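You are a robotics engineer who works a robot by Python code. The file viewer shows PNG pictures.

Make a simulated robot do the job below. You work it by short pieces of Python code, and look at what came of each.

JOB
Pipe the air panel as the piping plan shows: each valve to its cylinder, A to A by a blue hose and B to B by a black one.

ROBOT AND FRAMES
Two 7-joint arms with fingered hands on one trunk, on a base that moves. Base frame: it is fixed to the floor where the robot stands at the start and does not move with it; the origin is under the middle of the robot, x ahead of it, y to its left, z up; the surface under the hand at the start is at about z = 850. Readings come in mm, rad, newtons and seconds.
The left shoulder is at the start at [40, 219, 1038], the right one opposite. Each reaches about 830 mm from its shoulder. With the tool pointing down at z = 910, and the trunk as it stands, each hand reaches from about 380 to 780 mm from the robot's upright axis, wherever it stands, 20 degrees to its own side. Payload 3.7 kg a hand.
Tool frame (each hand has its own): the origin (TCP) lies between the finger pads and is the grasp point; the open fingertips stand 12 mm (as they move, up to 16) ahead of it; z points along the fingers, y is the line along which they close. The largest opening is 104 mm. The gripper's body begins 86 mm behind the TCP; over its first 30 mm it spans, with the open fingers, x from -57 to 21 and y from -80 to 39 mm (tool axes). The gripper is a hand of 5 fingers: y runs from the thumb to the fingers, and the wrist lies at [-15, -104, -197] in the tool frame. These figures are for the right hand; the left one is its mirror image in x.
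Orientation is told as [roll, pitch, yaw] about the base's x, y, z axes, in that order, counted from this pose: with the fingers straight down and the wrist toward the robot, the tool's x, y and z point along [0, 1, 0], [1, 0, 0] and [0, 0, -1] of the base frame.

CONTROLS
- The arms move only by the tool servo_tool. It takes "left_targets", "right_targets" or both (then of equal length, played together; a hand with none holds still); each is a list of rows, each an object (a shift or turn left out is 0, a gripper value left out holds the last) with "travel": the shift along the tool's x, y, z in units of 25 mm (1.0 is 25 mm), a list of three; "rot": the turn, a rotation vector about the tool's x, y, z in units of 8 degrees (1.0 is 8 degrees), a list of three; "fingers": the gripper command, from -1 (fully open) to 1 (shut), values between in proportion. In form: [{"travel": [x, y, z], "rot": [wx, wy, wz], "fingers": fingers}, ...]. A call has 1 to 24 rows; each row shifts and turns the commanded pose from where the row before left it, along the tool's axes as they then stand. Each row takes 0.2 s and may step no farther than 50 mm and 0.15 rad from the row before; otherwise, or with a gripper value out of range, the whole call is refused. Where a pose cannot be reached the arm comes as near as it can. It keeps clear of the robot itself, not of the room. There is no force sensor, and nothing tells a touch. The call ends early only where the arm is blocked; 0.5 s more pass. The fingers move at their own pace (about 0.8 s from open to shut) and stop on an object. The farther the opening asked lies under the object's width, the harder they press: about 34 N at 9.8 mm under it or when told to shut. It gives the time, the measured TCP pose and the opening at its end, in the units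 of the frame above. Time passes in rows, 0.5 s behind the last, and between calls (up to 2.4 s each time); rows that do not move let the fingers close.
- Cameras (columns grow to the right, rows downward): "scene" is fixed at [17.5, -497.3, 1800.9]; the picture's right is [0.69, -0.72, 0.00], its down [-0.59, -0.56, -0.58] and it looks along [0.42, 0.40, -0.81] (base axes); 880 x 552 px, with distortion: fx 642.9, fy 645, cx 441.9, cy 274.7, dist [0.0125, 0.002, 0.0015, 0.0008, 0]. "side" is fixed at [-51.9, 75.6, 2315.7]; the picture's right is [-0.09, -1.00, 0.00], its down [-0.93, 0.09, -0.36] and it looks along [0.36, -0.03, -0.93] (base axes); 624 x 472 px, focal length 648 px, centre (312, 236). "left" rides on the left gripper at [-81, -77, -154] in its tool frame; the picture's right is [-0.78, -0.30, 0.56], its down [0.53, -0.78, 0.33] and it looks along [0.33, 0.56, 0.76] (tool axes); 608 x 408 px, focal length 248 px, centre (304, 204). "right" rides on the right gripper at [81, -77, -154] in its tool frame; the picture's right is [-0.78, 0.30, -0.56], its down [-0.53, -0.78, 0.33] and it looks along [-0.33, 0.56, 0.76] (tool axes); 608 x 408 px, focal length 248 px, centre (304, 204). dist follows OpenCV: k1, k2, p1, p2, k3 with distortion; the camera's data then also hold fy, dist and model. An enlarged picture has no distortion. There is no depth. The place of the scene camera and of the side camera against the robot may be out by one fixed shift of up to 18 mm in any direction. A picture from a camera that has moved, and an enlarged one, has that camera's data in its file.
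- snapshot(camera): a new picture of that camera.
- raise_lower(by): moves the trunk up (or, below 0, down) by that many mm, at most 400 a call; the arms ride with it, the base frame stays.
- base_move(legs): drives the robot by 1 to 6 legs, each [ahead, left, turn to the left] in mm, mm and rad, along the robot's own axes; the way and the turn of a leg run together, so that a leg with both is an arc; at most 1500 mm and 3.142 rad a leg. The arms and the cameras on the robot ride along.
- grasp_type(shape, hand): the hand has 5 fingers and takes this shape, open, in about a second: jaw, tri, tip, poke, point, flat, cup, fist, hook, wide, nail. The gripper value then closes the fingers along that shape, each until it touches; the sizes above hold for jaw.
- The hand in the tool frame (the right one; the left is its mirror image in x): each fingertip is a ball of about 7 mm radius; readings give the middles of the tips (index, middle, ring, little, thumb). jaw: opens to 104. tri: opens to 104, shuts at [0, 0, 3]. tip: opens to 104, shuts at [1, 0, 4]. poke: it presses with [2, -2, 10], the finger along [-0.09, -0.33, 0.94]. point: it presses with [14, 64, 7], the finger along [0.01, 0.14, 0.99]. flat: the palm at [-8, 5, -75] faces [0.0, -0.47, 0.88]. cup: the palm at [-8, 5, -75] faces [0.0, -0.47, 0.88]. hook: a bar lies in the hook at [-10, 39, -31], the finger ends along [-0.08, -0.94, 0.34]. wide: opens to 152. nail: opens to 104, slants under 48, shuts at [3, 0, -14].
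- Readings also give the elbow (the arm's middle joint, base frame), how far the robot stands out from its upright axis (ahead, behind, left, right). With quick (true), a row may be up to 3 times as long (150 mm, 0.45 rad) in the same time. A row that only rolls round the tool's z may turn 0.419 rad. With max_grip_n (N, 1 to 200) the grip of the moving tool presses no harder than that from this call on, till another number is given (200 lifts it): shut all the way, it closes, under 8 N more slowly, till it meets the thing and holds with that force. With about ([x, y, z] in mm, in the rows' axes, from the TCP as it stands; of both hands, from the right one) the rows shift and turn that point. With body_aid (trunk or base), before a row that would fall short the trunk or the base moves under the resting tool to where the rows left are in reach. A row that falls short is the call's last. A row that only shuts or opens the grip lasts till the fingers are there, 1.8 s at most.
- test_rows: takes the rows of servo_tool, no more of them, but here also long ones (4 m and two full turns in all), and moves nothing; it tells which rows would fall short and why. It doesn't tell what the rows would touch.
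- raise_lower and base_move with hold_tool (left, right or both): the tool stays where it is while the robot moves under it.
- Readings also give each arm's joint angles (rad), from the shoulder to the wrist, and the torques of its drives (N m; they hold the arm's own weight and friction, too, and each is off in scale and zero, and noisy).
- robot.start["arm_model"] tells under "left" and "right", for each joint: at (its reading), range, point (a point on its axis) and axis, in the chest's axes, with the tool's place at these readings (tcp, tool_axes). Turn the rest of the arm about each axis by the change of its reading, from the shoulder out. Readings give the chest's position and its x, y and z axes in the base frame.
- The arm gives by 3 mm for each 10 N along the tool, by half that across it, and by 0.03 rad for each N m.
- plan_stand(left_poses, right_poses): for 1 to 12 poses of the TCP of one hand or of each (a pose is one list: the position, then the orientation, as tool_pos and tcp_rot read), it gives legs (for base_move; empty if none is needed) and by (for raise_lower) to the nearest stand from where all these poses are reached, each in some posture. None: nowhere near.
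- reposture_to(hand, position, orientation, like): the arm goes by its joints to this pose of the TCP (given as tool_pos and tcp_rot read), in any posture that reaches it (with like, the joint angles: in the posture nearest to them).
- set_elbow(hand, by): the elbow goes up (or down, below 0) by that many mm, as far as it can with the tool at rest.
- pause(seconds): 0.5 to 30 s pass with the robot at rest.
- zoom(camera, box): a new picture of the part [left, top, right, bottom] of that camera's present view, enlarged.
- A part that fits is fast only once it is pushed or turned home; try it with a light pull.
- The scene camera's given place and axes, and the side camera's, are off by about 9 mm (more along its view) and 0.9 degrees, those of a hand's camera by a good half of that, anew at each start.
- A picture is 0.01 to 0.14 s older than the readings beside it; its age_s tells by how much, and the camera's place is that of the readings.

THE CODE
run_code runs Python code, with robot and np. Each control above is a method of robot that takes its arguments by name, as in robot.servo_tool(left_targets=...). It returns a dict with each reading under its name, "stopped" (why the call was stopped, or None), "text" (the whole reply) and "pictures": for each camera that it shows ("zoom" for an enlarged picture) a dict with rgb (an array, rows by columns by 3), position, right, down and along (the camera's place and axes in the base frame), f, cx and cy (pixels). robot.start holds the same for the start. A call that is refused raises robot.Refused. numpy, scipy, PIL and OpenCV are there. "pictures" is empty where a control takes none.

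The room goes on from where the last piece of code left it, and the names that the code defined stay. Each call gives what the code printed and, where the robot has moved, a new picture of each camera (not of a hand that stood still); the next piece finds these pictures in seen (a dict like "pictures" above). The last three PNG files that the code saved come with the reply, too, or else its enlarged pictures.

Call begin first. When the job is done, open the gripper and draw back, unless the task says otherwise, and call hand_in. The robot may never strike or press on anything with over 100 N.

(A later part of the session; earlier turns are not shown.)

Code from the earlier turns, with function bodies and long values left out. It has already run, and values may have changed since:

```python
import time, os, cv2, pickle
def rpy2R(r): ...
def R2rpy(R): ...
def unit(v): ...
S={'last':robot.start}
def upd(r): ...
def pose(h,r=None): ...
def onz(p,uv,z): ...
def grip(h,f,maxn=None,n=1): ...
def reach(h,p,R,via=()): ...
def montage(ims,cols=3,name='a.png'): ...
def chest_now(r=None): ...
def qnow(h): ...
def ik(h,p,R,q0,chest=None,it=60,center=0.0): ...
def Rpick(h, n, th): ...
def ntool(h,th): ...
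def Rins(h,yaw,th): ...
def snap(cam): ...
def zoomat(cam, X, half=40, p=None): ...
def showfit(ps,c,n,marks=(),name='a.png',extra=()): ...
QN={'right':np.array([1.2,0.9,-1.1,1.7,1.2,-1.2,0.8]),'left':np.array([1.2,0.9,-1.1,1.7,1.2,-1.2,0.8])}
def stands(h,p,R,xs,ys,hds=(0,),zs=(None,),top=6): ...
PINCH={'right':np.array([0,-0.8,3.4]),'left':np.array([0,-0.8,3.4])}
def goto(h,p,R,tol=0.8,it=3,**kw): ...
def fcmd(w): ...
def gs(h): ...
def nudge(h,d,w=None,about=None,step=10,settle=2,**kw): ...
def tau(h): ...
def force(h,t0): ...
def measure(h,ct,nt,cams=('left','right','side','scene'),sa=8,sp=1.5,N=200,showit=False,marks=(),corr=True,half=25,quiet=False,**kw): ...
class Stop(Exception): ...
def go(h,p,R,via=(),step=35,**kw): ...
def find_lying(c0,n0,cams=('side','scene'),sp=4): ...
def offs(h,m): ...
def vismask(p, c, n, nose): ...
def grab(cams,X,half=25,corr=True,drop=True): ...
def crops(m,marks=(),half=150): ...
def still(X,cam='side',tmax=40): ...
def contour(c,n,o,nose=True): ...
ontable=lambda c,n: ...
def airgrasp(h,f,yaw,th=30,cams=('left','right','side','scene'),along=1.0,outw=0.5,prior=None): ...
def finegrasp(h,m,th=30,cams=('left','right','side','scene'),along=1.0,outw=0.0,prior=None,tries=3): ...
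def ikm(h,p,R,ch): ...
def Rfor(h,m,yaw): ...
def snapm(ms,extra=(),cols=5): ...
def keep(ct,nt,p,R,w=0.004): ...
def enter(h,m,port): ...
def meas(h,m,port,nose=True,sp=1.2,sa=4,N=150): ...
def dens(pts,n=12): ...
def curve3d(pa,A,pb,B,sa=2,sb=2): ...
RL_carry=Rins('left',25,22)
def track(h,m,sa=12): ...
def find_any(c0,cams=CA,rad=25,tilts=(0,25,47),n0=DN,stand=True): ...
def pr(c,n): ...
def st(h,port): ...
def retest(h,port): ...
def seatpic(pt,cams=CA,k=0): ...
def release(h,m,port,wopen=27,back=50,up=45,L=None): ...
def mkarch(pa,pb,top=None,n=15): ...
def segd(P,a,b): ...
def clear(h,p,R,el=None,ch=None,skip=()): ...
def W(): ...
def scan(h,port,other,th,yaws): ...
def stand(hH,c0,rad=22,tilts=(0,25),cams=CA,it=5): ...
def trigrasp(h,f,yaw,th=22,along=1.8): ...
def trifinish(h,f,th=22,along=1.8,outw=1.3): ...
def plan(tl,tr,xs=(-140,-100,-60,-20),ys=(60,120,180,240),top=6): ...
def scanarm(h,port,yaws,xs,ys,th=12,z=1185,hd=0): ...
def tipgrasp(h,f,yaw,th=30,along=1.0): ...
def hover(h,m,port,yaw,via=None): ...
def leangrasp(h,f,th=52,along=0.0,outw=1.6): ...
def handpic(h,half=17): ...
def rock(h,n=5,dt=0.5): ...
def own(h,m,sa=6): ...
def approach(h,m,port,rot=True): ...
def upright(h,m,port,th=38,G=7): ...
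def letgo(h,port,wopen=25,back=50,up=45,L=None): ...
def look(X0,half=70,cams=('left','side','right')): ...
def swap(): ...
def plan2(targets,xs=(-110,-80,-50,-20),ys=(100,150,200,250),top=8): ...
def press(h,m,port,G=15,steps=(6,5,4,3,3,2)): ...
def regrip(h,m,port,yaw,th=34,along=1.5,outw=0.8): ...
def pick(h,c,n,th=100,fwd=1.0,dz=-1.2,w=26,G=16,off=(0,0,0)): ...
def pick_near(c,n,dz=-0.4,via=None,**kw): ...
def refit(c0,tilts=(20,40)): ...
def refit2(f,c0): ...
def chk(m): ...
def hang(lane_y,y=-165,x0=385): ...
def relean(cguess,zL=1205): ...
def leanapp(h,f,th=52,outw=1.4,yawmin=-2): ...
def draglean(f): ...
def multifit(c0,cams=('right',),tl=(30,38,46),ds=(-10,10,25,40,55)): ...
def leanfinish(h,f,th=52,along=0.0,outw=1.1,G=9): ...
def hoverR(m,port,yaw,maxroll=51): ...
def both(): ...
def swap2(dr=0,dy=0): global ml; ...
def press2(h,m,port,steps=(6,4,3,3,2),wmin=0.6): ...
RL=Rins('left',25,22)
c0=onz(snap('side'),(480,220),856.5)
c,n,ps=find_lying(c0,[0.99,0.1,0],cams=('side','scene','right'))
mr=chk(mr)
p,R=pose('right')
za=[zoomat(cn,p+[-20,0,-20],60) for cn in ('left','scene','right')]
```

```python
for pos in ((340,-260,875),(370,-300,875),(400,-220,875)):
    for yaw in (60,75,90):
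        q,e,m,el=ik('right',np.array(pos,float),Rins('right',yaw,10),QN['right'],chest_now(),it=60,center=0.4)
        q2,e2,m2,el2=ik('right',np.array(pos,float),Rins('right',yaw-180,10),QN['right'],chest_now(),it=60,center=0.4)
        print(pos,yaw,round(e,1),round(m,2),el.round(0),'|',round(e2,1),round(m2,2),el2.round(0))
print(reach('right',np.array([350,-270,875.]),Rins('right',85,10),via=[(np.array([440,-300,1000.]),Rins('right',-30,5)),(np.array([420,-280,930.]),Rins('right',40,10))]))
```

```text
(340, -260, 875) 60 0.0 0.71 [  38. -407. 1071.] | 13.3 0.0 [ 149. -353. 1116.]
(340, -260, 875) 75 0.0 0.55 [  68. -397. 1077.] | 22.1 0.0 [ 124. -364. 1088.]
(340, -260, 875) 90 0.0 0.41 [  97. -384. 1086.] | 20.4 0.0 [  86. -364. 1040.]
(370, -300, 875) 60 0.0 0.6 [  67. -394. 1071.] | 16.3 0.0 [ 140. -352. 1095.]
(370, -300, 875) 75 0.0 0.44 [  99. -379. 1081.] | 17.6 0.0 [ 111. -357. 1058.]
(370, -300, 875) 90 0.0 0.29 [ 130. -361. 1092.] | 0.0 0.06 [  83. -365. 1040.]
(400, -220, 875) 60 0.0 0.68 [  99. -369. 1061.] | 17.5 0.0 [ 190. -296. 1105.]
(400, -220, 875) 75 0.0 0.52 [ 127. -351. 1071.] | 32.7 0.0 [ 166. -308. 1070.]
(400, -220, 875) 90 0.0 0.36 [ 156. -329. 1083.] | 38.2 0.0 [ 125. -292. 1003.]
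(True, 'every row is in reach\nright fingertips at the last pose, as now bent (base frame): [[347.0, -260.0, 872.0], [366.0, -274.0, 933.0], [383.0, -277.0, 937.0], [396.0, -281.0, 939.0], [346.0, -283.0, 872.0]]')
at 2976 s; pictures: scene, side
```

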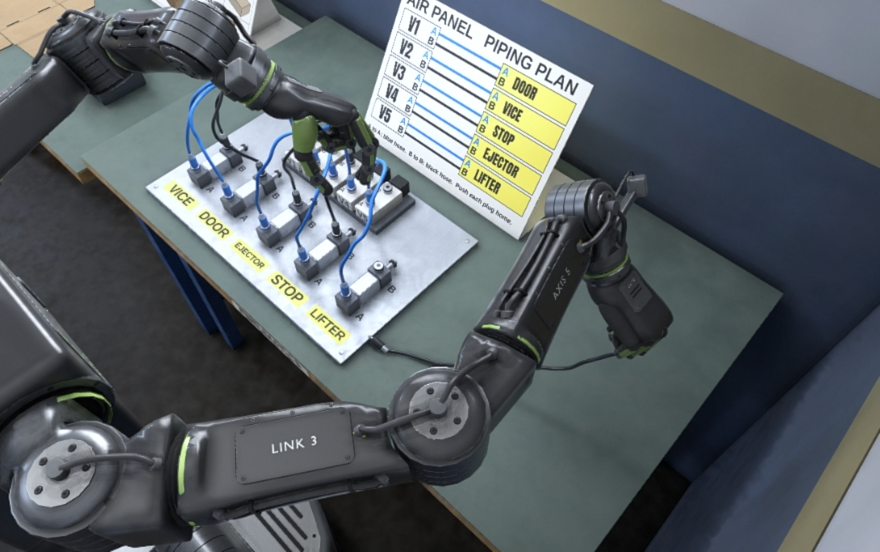

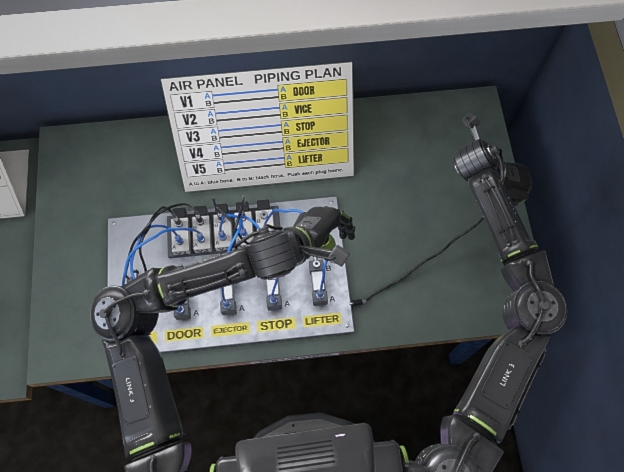

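```python
go('right',np.array([440,-300,1170.]),Rins('right',-75,-5),step=14); W()
go('right',np.array([440,-300,1170.]),Rins('right',10,0),step=14,astep=0.1); W()
go('right',np.array([440,-310,1150.]),Rins('right',80,5),step=14,astep=0.1); W(); mr=chk(mr); print(S['last']['right_elbow'])
print(reach('right',np.array([385,-350,874.]),Rins('right',100,10),via=[(np.array([440,-350,930.]),Rins('right',90,10))]))
```

```text
w 30.6 4.4
w 30.6 4.3
w 30.6 5.5
right t 2987.8 ct [-1.4 -2.2  6. ] th -83 ny 0.09 [0.05] w 5.5 thumb [-0.1, -13.4, 3.8]
Traceback (most recent call last):
  File "code345", line 3, in <module>
    go('right',np.array([440,-310,1150.]),Rins('right',80,5),step=14,astep=0.1); W(); mr=chk(mr); print(S['last']['right_elbow'])
                                                                                         ~~~^^^^
  File "code243", line 15, in chk
    m=own('right',m); offs('right',m); return m
  File "code173", line 4, in own
    if m2['each'][0]<0.25 or S['last'][h+'_grip_width']<1.5: snapm([m2]); raise Stop('hold of '+h)
                                                                          ^^^^^^^^^^^^^^^^^^^^^^^^
Stop: hold of right
at 2988 s; pictures: scene, right, side, a.png
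```

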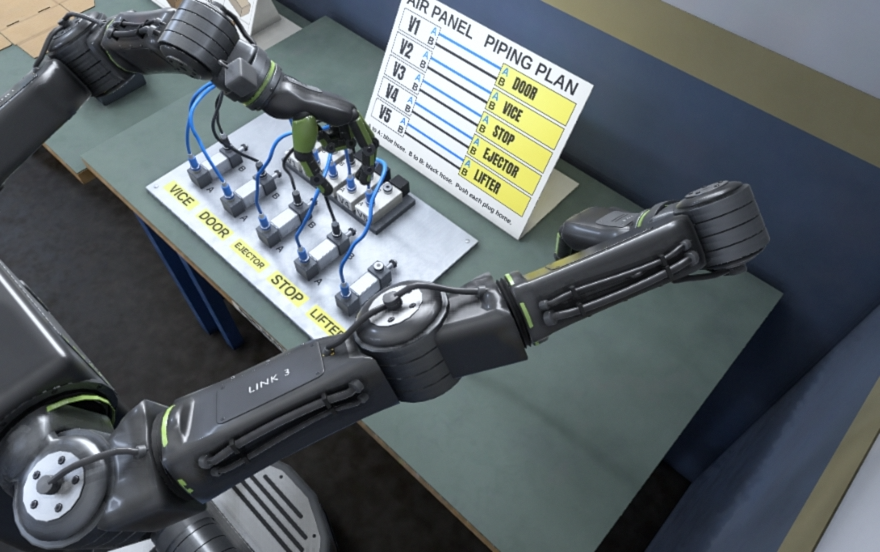

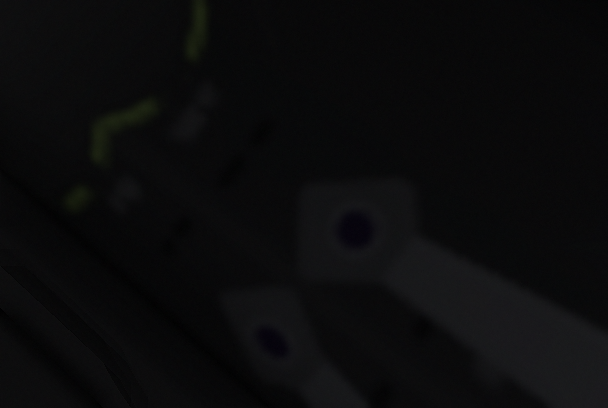

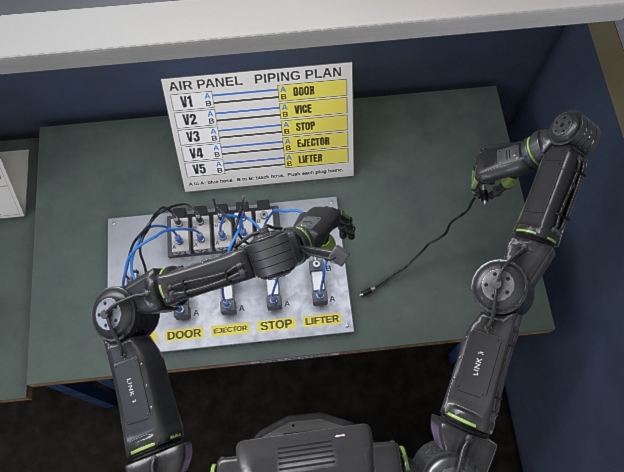

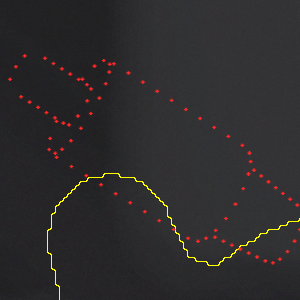

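```python
p,R=pose('right'); z=zoomat('left',p+[0,0,-10],50); print(S['last']['right_elbow'],qnow('right'))
print(reach('right',np.array([385,-350,874.]),Rins('right',95,10),via=[(np.array([440,-350,930.]),Rins('right',82,10))]))
print(force('right',tau('right')))
```

```text
[208.3, -266.5, 1268.1] [ 1.861  0.478 -2.098  0.009  2.623 -2.025 -1.618]
(False, 'right hand would fall short: row 2, 3 (row 2: the arm is stretched; short by 109.0 mm and 0.052 rad; another posture of the arm reaches the last pose; with body_aid the robot looks for a place from which the rows are in reach)\nright fingertips at the last pose, as now bent (base frame): [[383.0, -339.0, 872.0], [403.0, -348.0, 932.0], [422.0, -349.0, 936.0], [434.0, -350.0, 939.0], [385.0, -361.0, 871.0]]')
[0. 0. 0.]
at 2988 s; pictures: scene, side, 6392_zoom.png
```

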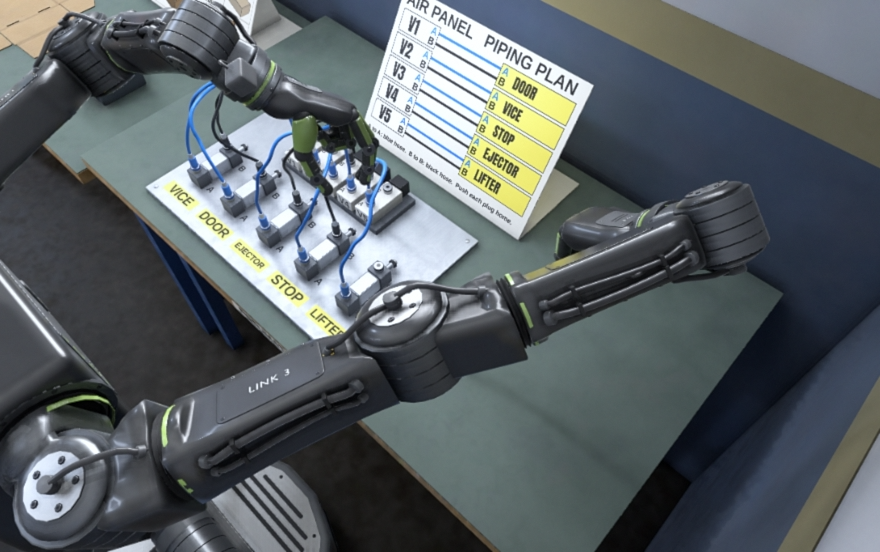

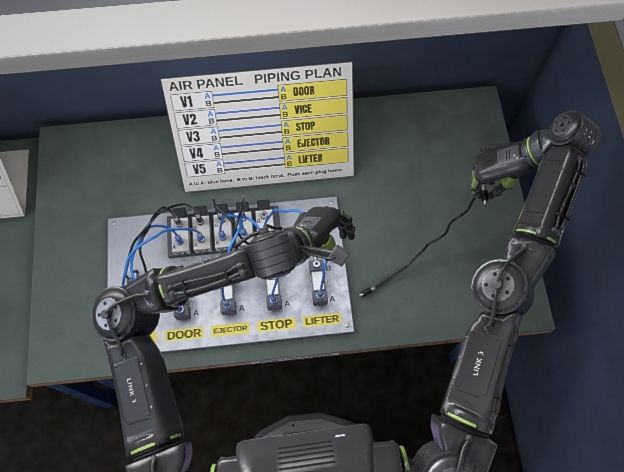

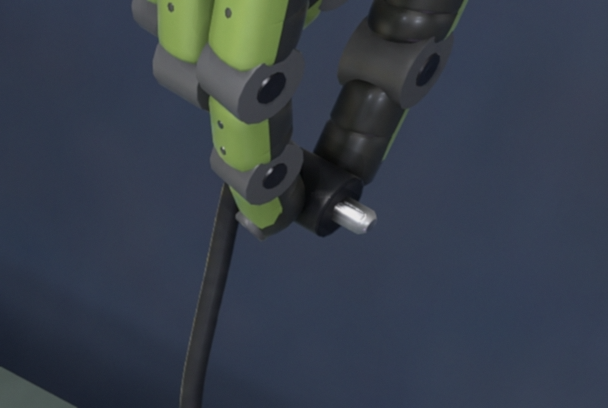

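```python
go('right',np.array([420,-290,1140.]),Rins('right',35,8),step=14,astep=0.08); print(qnow('right'))
go('right',np.array([440,-335,950.]),Rins('right',45,10),step=14,astep=0.08); print(qnow('right')); W()
for yaw in (90,95,100,105): print(yaw,reach('right',np.array([375,-335,876.]),Rins('right',yaw,10),via=[(np.array([415,-335,905.]),Rins('right',70,10))])[0])
```

```text
[ 2.162  1.077 -2.005  1.281  2.201 -1.211 -0.438]
[ 1.669  1.011 -1.944  0.953  2.438 -1.114 -1.03 ]
w 30.6 4.9
90 True
95 True
100 True
105 True
at 2995 s; pictures: scene, right, side
```

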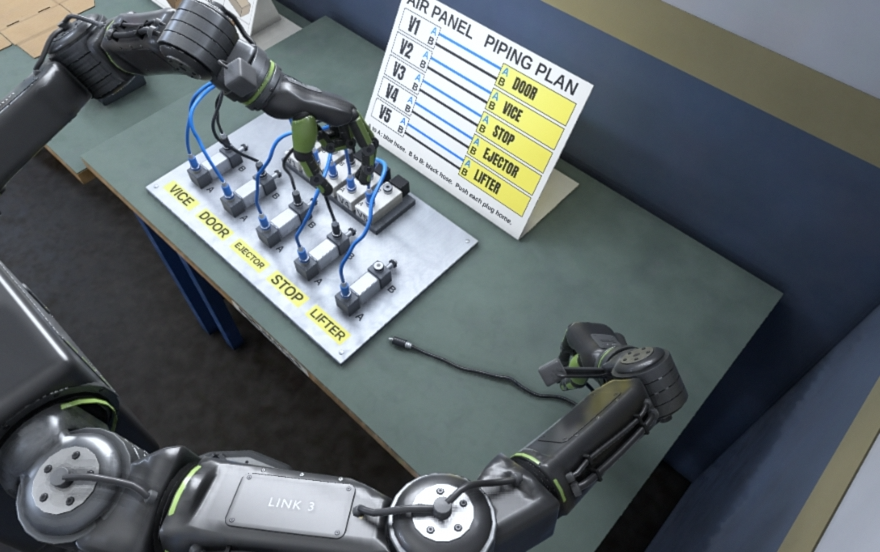

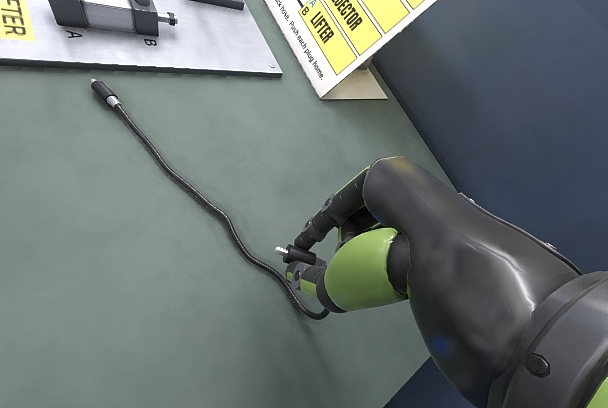

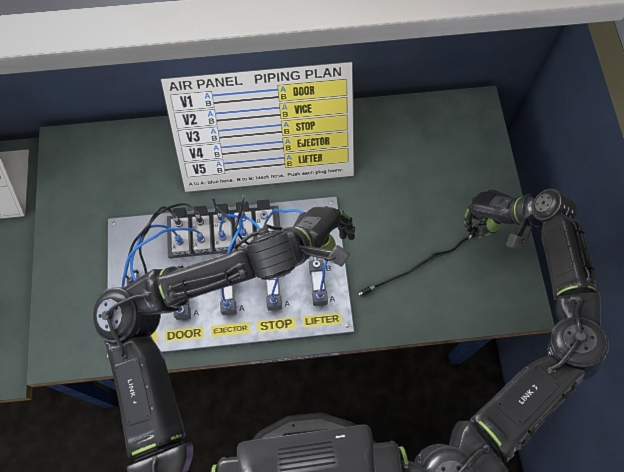

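```python
go('right',np.array([380,-340,925.]),Rins('right',75,10),step=10,astep=0.08)
go('right',np.array([345,-345,885.]),Rins('right',100,10),step=8,astep=0.08); W()
p,R=pose('right'); z=zoomat('left',p+[20,0,-10],70)
```

```text
w 30.6 4.9
at 2999 s; pictures: scene, right, side, 6409_zoom.png
```

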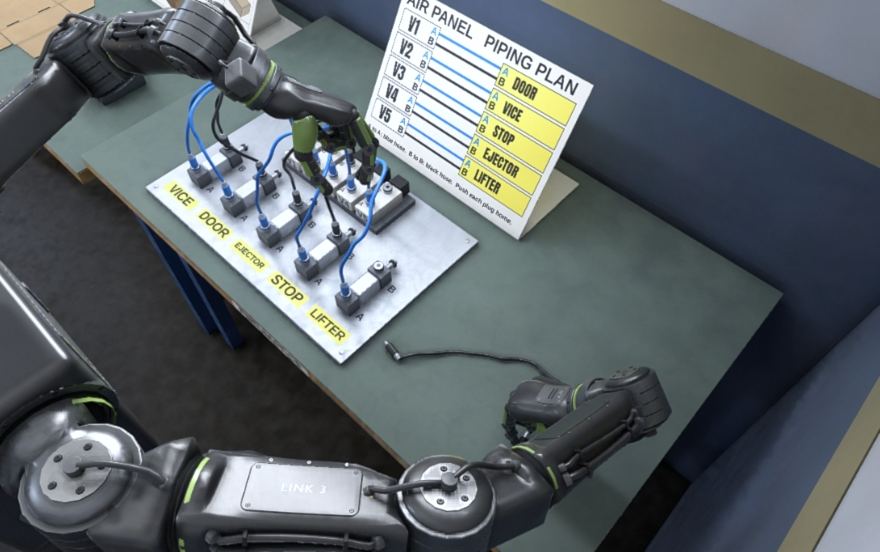

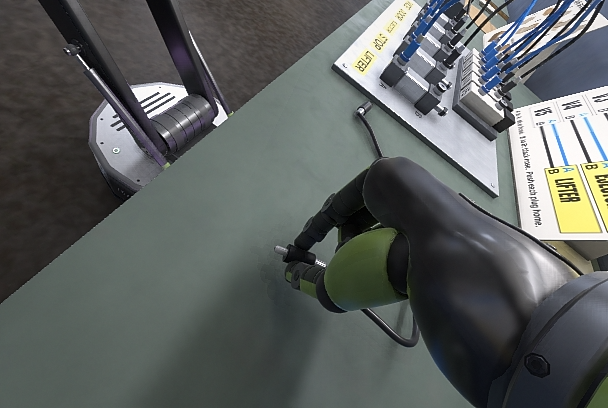

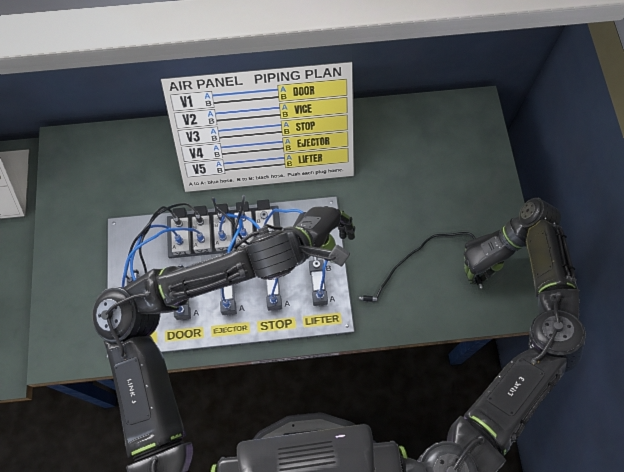

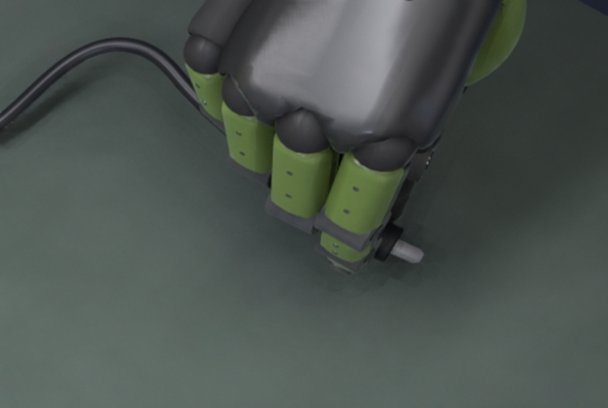

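```python
p,R=pose('right'); nudge('right',np.array([0,0,864.5-p[2]]),step=4); grip('right',fcmd(15),maxn=6); upd(robot.pause(seconds=1)); grip('right',fcmd(26),maxn=10); nudge('right',np.array([0,0,45.]),step=10)
go('right',np.array([420,-400,1010.]),Rins('right',20,25),step=25)
z=zoomat('scene',np.array([380,-260,857.]),160)
```

```text
at 3009 s; pictures: scene, right, side, 6419_zoom.png
```

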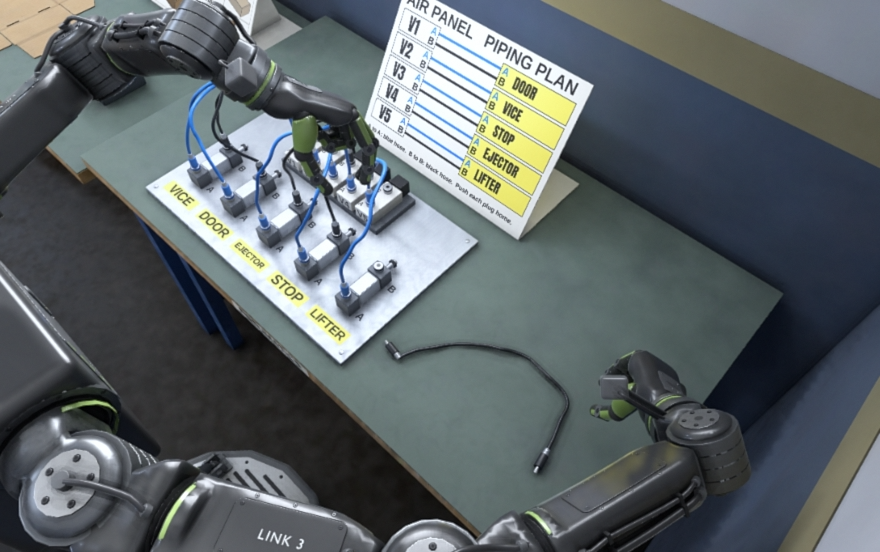

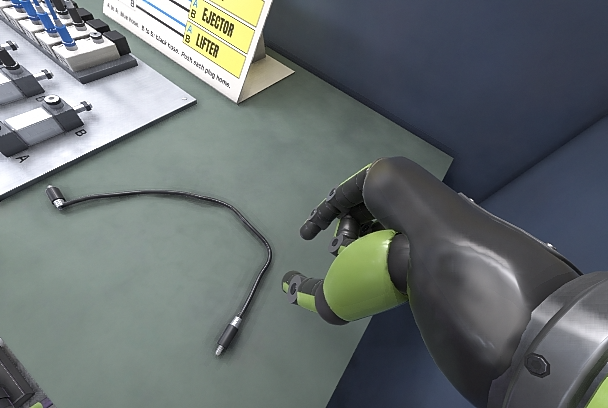

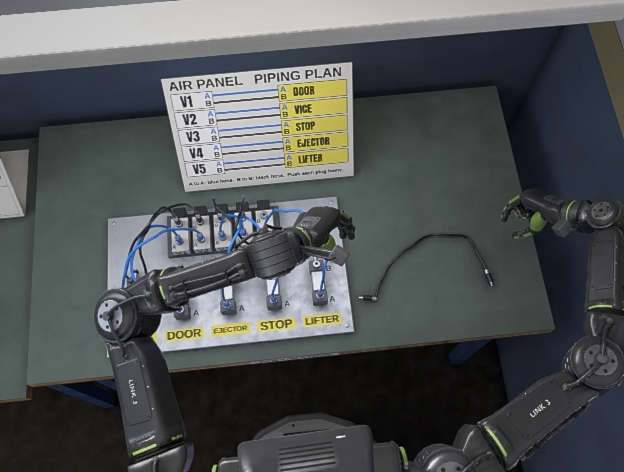

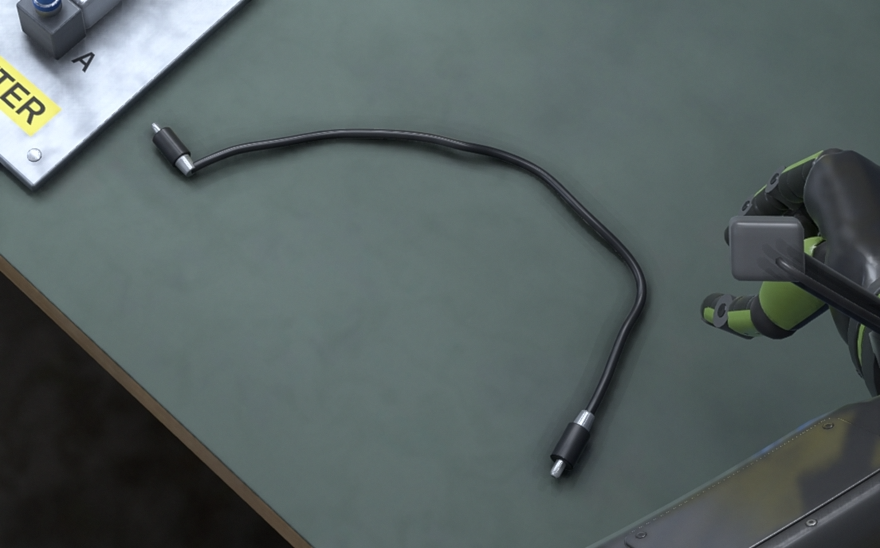

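```python
go('left',np.array([330,250,1220.]),RL_carry,via=[(np.array([335,100,1225.]),Rins('left',0,15))],step=30)
c0=onz(snap('side'),(491,280),856.5); print(c0)
c,n,ps=find_lying(c0,[-0.97,-0.2,0],cams=('side','scene','right')); print(c,n)
mr=pick_near(c,n,w=21,G=15,dz=-0.7,fwd=1.2,via=[(c+[40,20,140],Rins('right',-35,15))]); upd(robot.pause(seconds=2)); mr=chk(mr); snapm([mr])
```

```text
[ 348.153 -381.065  856.5  ]
[([353.3, -377.9], 0.46), ([353.0, -377.5], 0.42), ([353.0, -377.9], 0.45)]
[ 353.116 -377.862  856.5  ] [-0.981 -0.195  0.   ]
elbow [42.3, -436.7, 1204.5]
[([352.9, -379.2], 0.36)]
goto right err [ 0.689 -2.541 -1.752] [ 0.152  0.408 -0.164]
w 21.0 tips [0.5, 18.0, 3.8] [-0.1, -17.6, 2.0] pos [349.7, -377.6, 862.0]
w 5.4 tips [2.5, 9.3, 4.0] [-1.2, -15.6, 4.0] pos [351.3, -375.5, 863.1]
w 5.5 tips [0.3, 7.5, 4.3] [-1.3, -14.5, 2.7] pos [351.7, -375.7, 862.8]
w 4.7 tips [1.3, 10.3, 4.2] [-1.1, -13.0, 3.4] pos [348.5, -379.0, 884.7]
t 3024.6 c [ 353.4 -376.6  878.3] n [-0.974 -0.217  0.07 ] s [0.36] np [0] ct [ 2.4 -1.6  5.9] th 104.0 ny 0.02
   plug vs pinch: along -2.7 outward 1.4 gap 23.4 w 4.7
right t 3026.6 ct [ 2.5 -1.7  5.7] th 102 ny 0.03 [0.35] w 4.7 thumb [-1.1, -13.0, 3.4]
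   plug vs pinch: along -2.8 outward 1.4 gap 23.4 w 4.7
at 3027 s; pictures: scene, right, left, side, a.png
```

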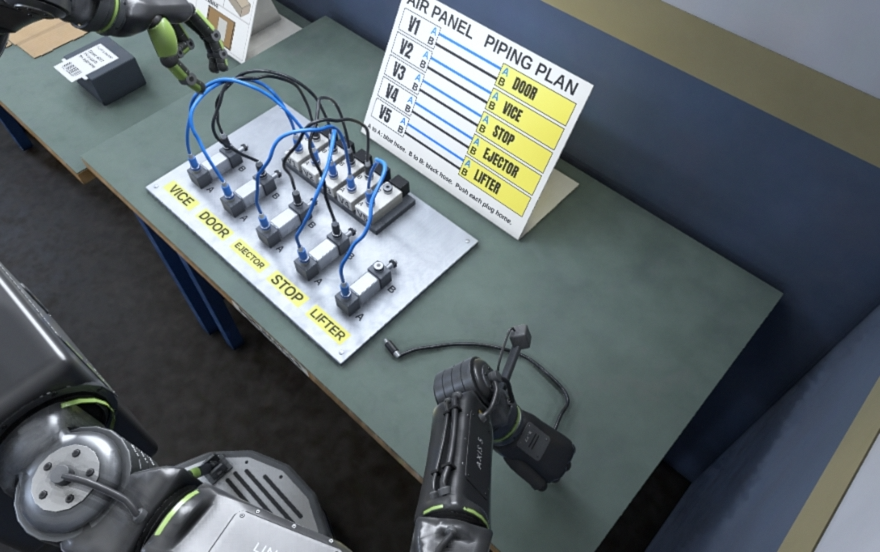

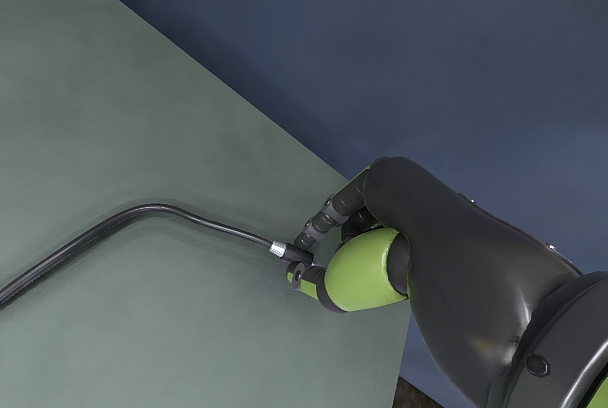

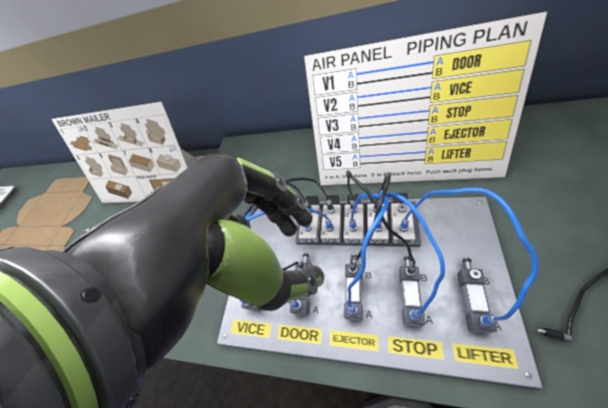

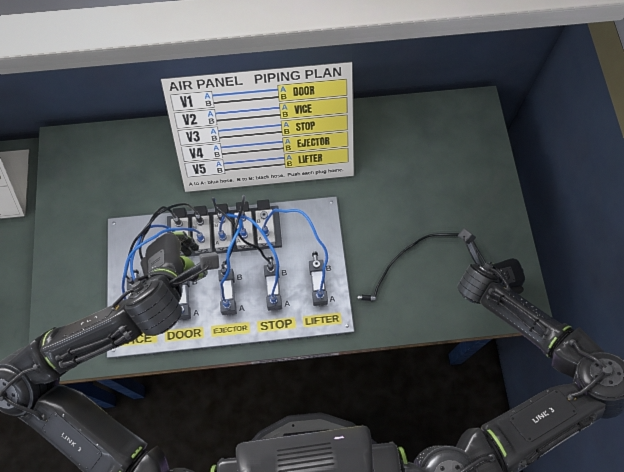

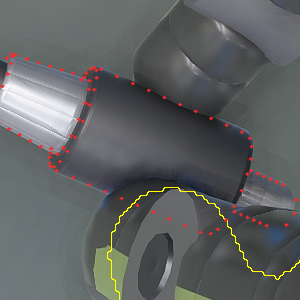

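```python
grip('right',1,maxn=14)
go('right',np.array([400,-310,1050.]),Rins('right',-50,0),step=18); mr=own('right',mr,sa=10); offs('right',mr)
go('right',np.array([420,-235,1250.]),Rins('right',-15,-3),step=15); mr=own('right',mr,sa=10); offs('right',mr); snapm([mr])
```

```text
right t 3029.7 ct [ 2.4 -0.1  5.7] th 119 ny 0.01 [0.33] w 4.0 thumb [0.2, -11.6, 3.1]
   plug vs pinch: along -2.3 outward 1.2 gap 19.1 w 4.0
right t 3037.0 ct [2.1 0.1 5.9] th 135 ny 0.04 [0.35] w 4.8 thumb [0.2, -11.6, 3.1]
   plug vs pinch: along -2.4 outward 0.9 gap 19.1 w 4.8
at 3037 s; pictures: scene, right, side, a.png
```

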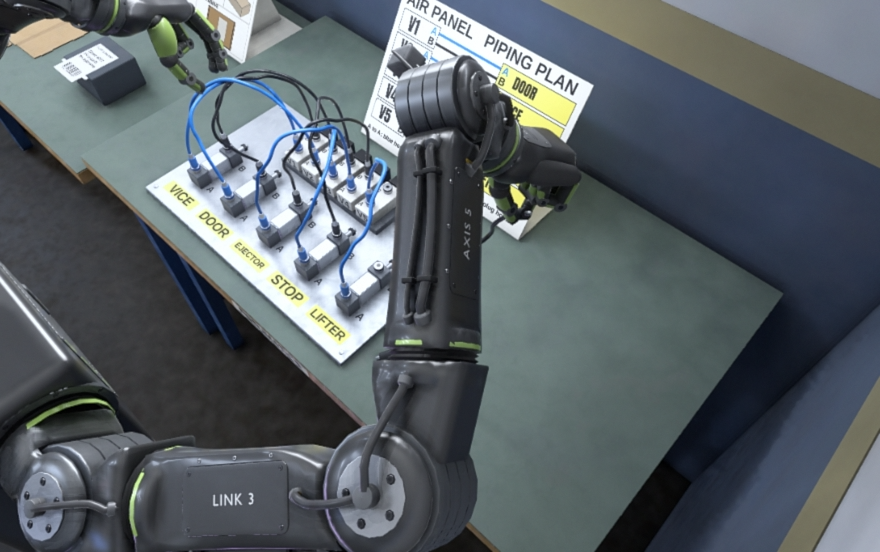

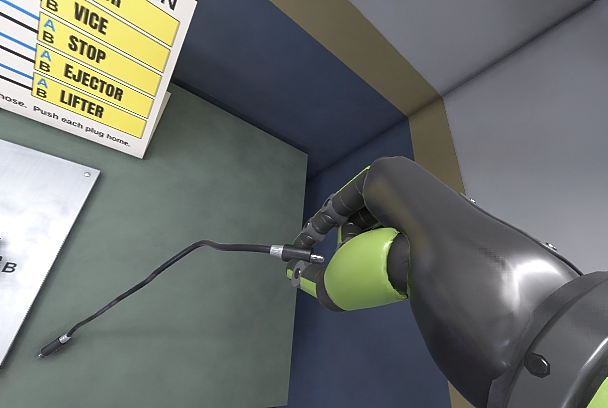

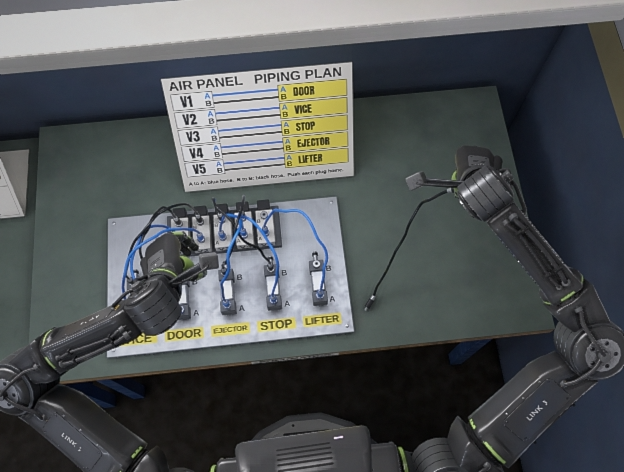

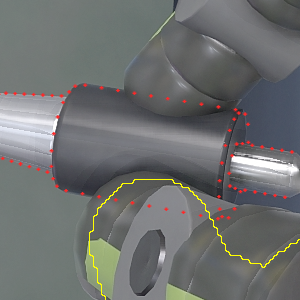

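```python
go('right',np.array([420,-205,1335.]),rpy2R([-0.05,0,0]),step=6,astep=0.05); mr=own('right',mr,sa=10); offs('right',mr)
go('right',np.array([430,-195,1335.]),rpy2R([-0.05,0,0]),step=3,astep=0.05)
go('right',np.array([430,-195,1318.]),rpy2R([-0.05,0,0]),step=3,astep=0.05)
go('left',np.array([360,-100,985.]),RL,via=[(np.array([335,120,1225.]),Rins('left',15,15)),(np.array([345,-60,1200.]),RL),(np.array([350,-98,1120.]),RL)],step=28)
go('left',np.array([380,-100,932.]),RL,step=15); W(); mr=own('right',mr,sa=10)
```

```text
right t 3044.2 ct [1.4 0.1 6. ] th 138 ny 0.05 [0.38] w 4.3 thumb [0.2, -11.6, 3.1]
   plug vs pinch: along -2.0 outward 1.3 gap 19.1 w 4.3
w 30.6 0.1
right t 3057.6 ct [ 1.2 -0.8  6.2] th 133 ny -0.17 [0.12] w 0.1 thumb [-6.7, 2.5, 0.4]
Traceback (most recent call last):
  File "code352", line 5, in <module>
    go('left',np.array([380,-100,932.]),RL,step=15); W(); mr=own('right',mr,sa=10)
                                                             ~~~^^^^^^^^^^^^^^^^^^
  File "code173", line 4, in own
    if m2['each'][0]<0.25 or S['last'][h+'_grip_width']<1.5: snapm([m2]); raise Stop('hold of '+h)
                                                                          ^^^^^^^^^^^^^^^^^^^^^^^^
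Stop: hold of right
at 3058 s; pictures: scene, right, left, side, a.png
```

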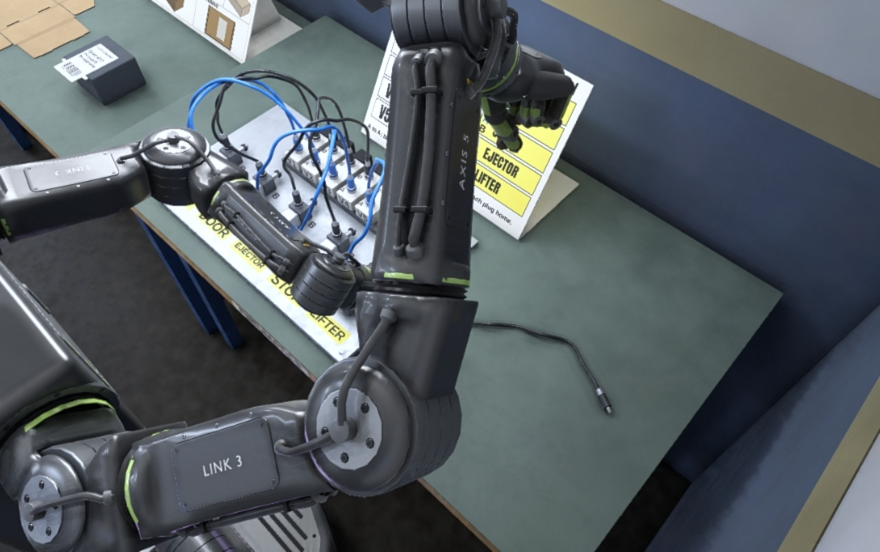

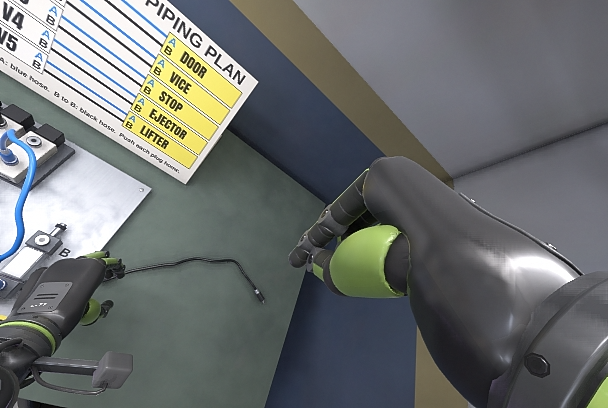

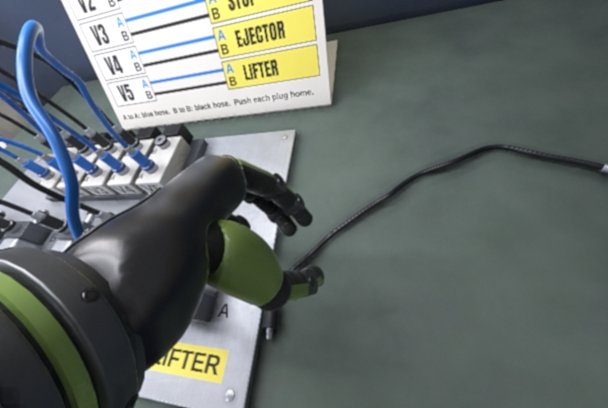

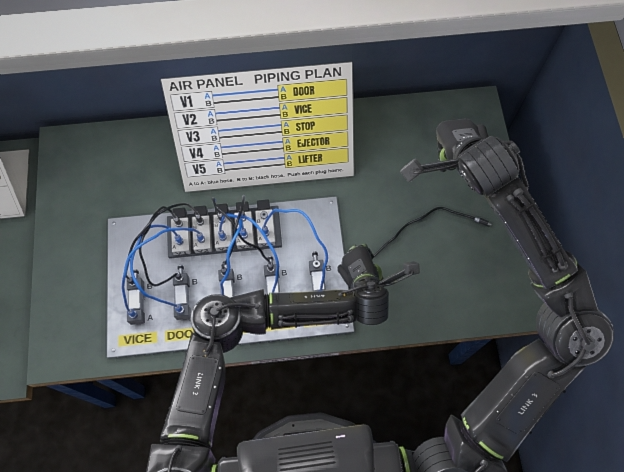

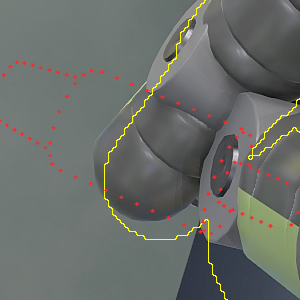

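```python
grip('right',fcmd(25),maxn=10)
go('left',np.array([335,20,1210.]),Rins('left',15,15),via=[(np.array([355,-100,1050.]),RL),(np.array([345,-80,1190.]),RL)],step=30)
go('right',np.array([470,-420,1030.]),Rins('right',10,25),via=[(np.array([440,-320,1250.]),Rins('right',0,10))],step=30)
c0=onz(snap('side'),(485,223),856.5); print(c0)
c,n,ps=find_lying(c0,[-0.45,-0.9,0],cams=('side','scene','right')); print(c,n); showfit(ps,c,n); print(S['last']['right_fingertips'])
```

```text
[ 491.931 -393.708  856.5  ]
[([495.1, -390.4], 0.4), ([495.2, -390.0], 0.44), ([494.7, -390.2], 0.46)]
[ 494.925 -390.162  856.5  ] [-0.468 -0.884  0.   ]
[[-0.2, 19.6, 3.5], [-8.6, -4.0, -47.2], [-25.0, -7.3, -55.7], [-35.3, -7.9, -62.0], [0.4, -19.7, 2.6]]
at 3067 s; pictures: scene, right, left, side, a.png
```

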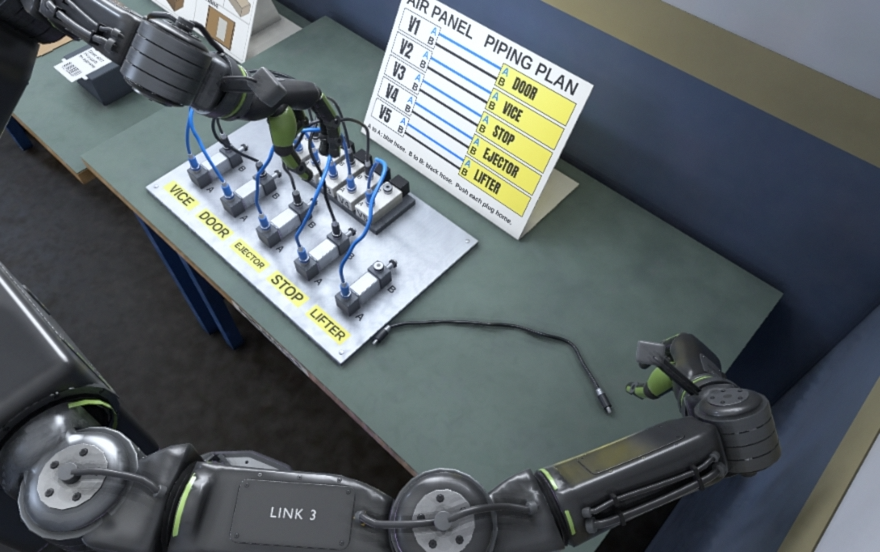

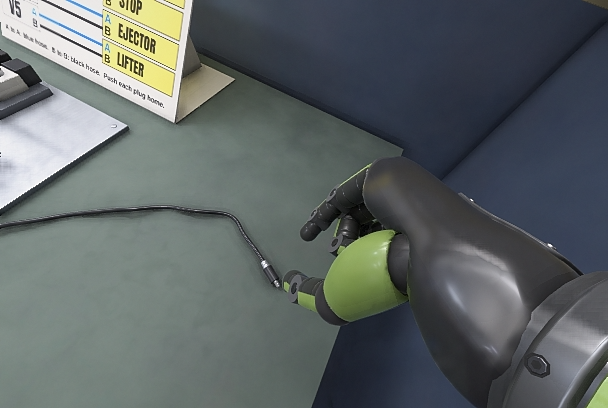

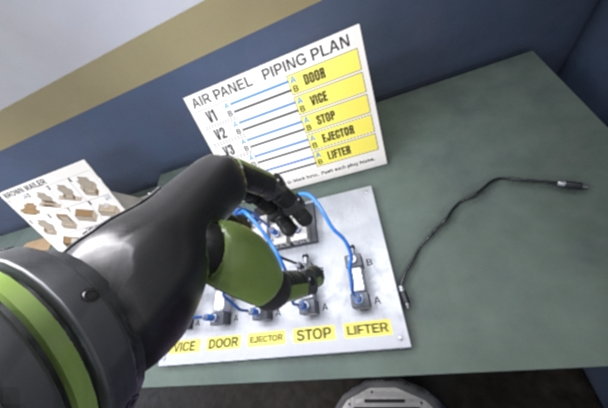

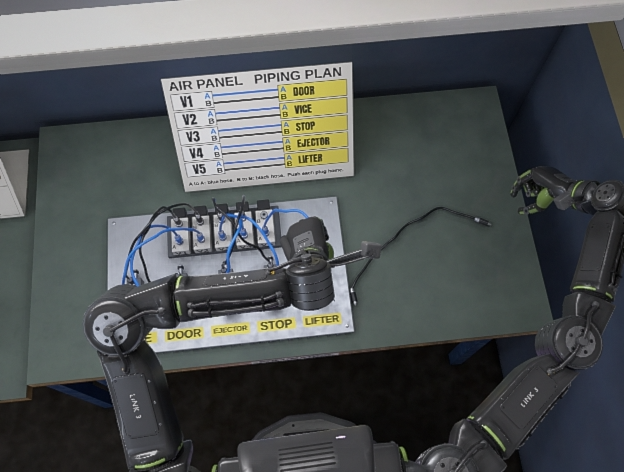

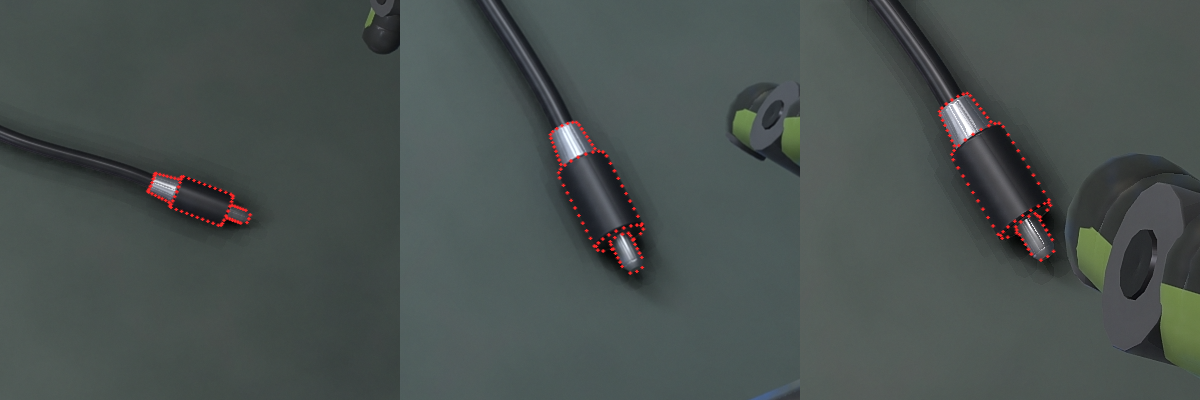

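```python
def pick3(c,n,fwd=0.5,dz=-0.5,G=11):
    h='right'; R=Rpick(h,n,100); pp=c+fwd*n-R@PINCH[h]
    grip(h,fcmd(21),maxn=20); go(h,pp+[0,0,30],R,step=25)
    c2,n2,ps=find_lying(c,n,cams=(h,),sp=1.5)
    if np.linalg.norm(c2-c)>3.5: showfit(ps,c2,n2); raise Stop('plug not where expected')
    c=c2; n=unit(n+n2); R=Rpick(h,n,100); pp=c+fwd*n-R@PINCH[h]
    goto(h,pp+[0,0,9],R,step=12,it=1,tol=1.0); nudge(h,np.array([0,0,pp[2]+dz-pose(h)[0][2]]),step=3); gs(h)
    p,R=pose(h); m=measure(h,R.T@(c-p),R.T@n,cams=(h,),corr=False,sp=1.5,sa=4,N=300); offs(h,m)
    grip(h,1,maxn=6); gs(h); grip(h,1,maxn=G); gs(h)
    nudge(h,np.array([0,0,25.]),step=8); gs(h)
    m=measure(h,PINCH[h]+[0,0,1.5],ntool(h,103),cams=(h,),corr=False,sp=2,sa=8,N=400); offs(h,m); return m
mr=pick3(c,n); upd(robot.pause(seconds=3)); mr=chk(mr); snapm([mr])
```

```text
[([495.5, -390.3], 0.35)]
goto right err [-1.525  0.95   0.948] [-0.435 -0.03  -0.156]
w 20.8 tips [0.0, 17.9, 4.2] [-0.4, -18.4, 3.6] pos [496.8, -393.2, 861.7]
t 3072.3 c [ 495.3 -391.   857.4] n [-0.454 -0.891 -0.002] s [0.44] np [0] ct [-0.7 -2.5  4.1] th 100.1 ny 0.01
   plug vs pinch: along 0.4 outward 0.3 gap 36.3 w 20.8
w 6.0 tips [1.0, 11.8, 5.9] [-0.1, -15.3, 4.2] pos [496.9, -391.9, 863.5]
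w 6.9 tips [2.1, 8.7, 4.6] [0.2, -14.4, 2.9] pos [496.6, -391.6, 861.5]
w 4.9 tips [0.2, 10.0, 5.1] [0.8, -12.7, 2.7] pos [495.2, -391.4, 885.8]
t 3075.2 c [ 494.3 -392.   880.7] n [-0.494 -0.864  0.093] s [0.31] np [0] ct [-0.8 -1.6  4.5] th 105.3 ny -0.04
   plug vs pinch: along 1.1 outward 0.9 gap 22.8 w 4.9
right t 3078.4 ct [-0.9 -1.7  4.3] th 108 ny -0.05 [0.31] w 4.9 thumb [0.8, -12.7, 2.7]
   plug vs pinch: along 1.2 outward 0.8 gap 22.8 w 4.9
at 3078 s; pictures: scene, right, side, a.png
```

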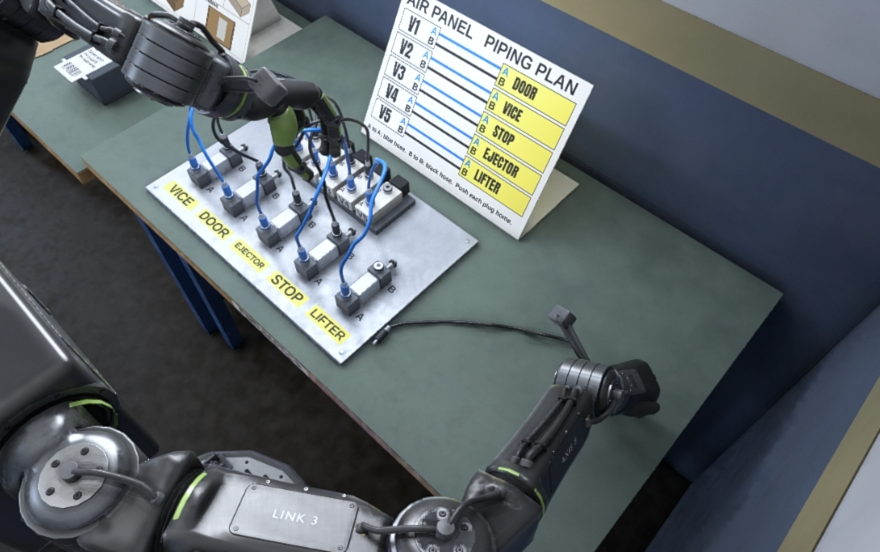

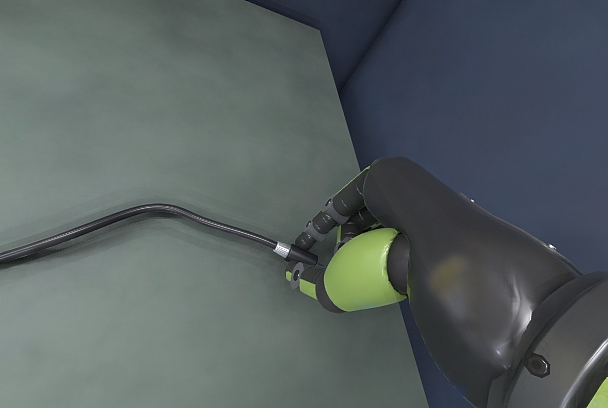

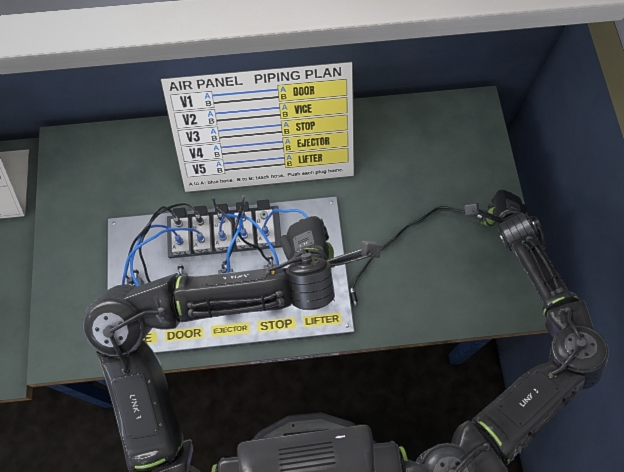

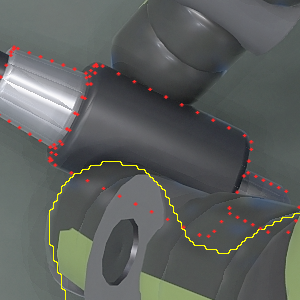

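```python
go('right',np.array([460,-340,1050.]),Rins('right',-20,5),step=18); mr=own('right',mr,sa=10); offs('right',mr); print(S['last']['right_fingertips'][0])
go('right',np.array([440,-260,1200.]),Rins('right',-5,0),step=15); mr=own('right',mr,sa=10); offs('right',mr); print(S['last']['right_fingertips'][0])
upd(robot.pause(seconds=4)); mr=own('right',mr,sa=10); offs('right',mr); print(S['last']['right_fingertips'][0]); snapm([mr])
```

```text
right t 3081.0 ct [-1.3 -2.3  3.8] th 119 ny -0.02 [0.34] w 4.6 thumb [-0.1, -14.5, 2.9]
   plug vs pinch: along 1.5 outward 0.5 gap 23.4 w 4.6
[0.8, 8.7, 5.4]
right t 3086.3 ct [-2.1 -2.4  4.1] th 139 ny -0.03 [0.35] w 4.6 thumb [0.0, -14.0, 4.2]
   plug vs pinch: along 1.8 outward 2.1 gap 23.2 w 4.6
[1.3, 9.2, 4.1]
right t 3091.2 ct [-1.9 -2.2  4.2] th 142 ny -0.04 [0.34] w 3.9 thumb [0.0, -14.0, 4.2]
   plug vs pinch: along 1.5 outward 2.0 gap 23.2 w 3.9
[1.3, 9.2, 4.1]
at 3091 s; pictures: scene, right, side, a.png
```

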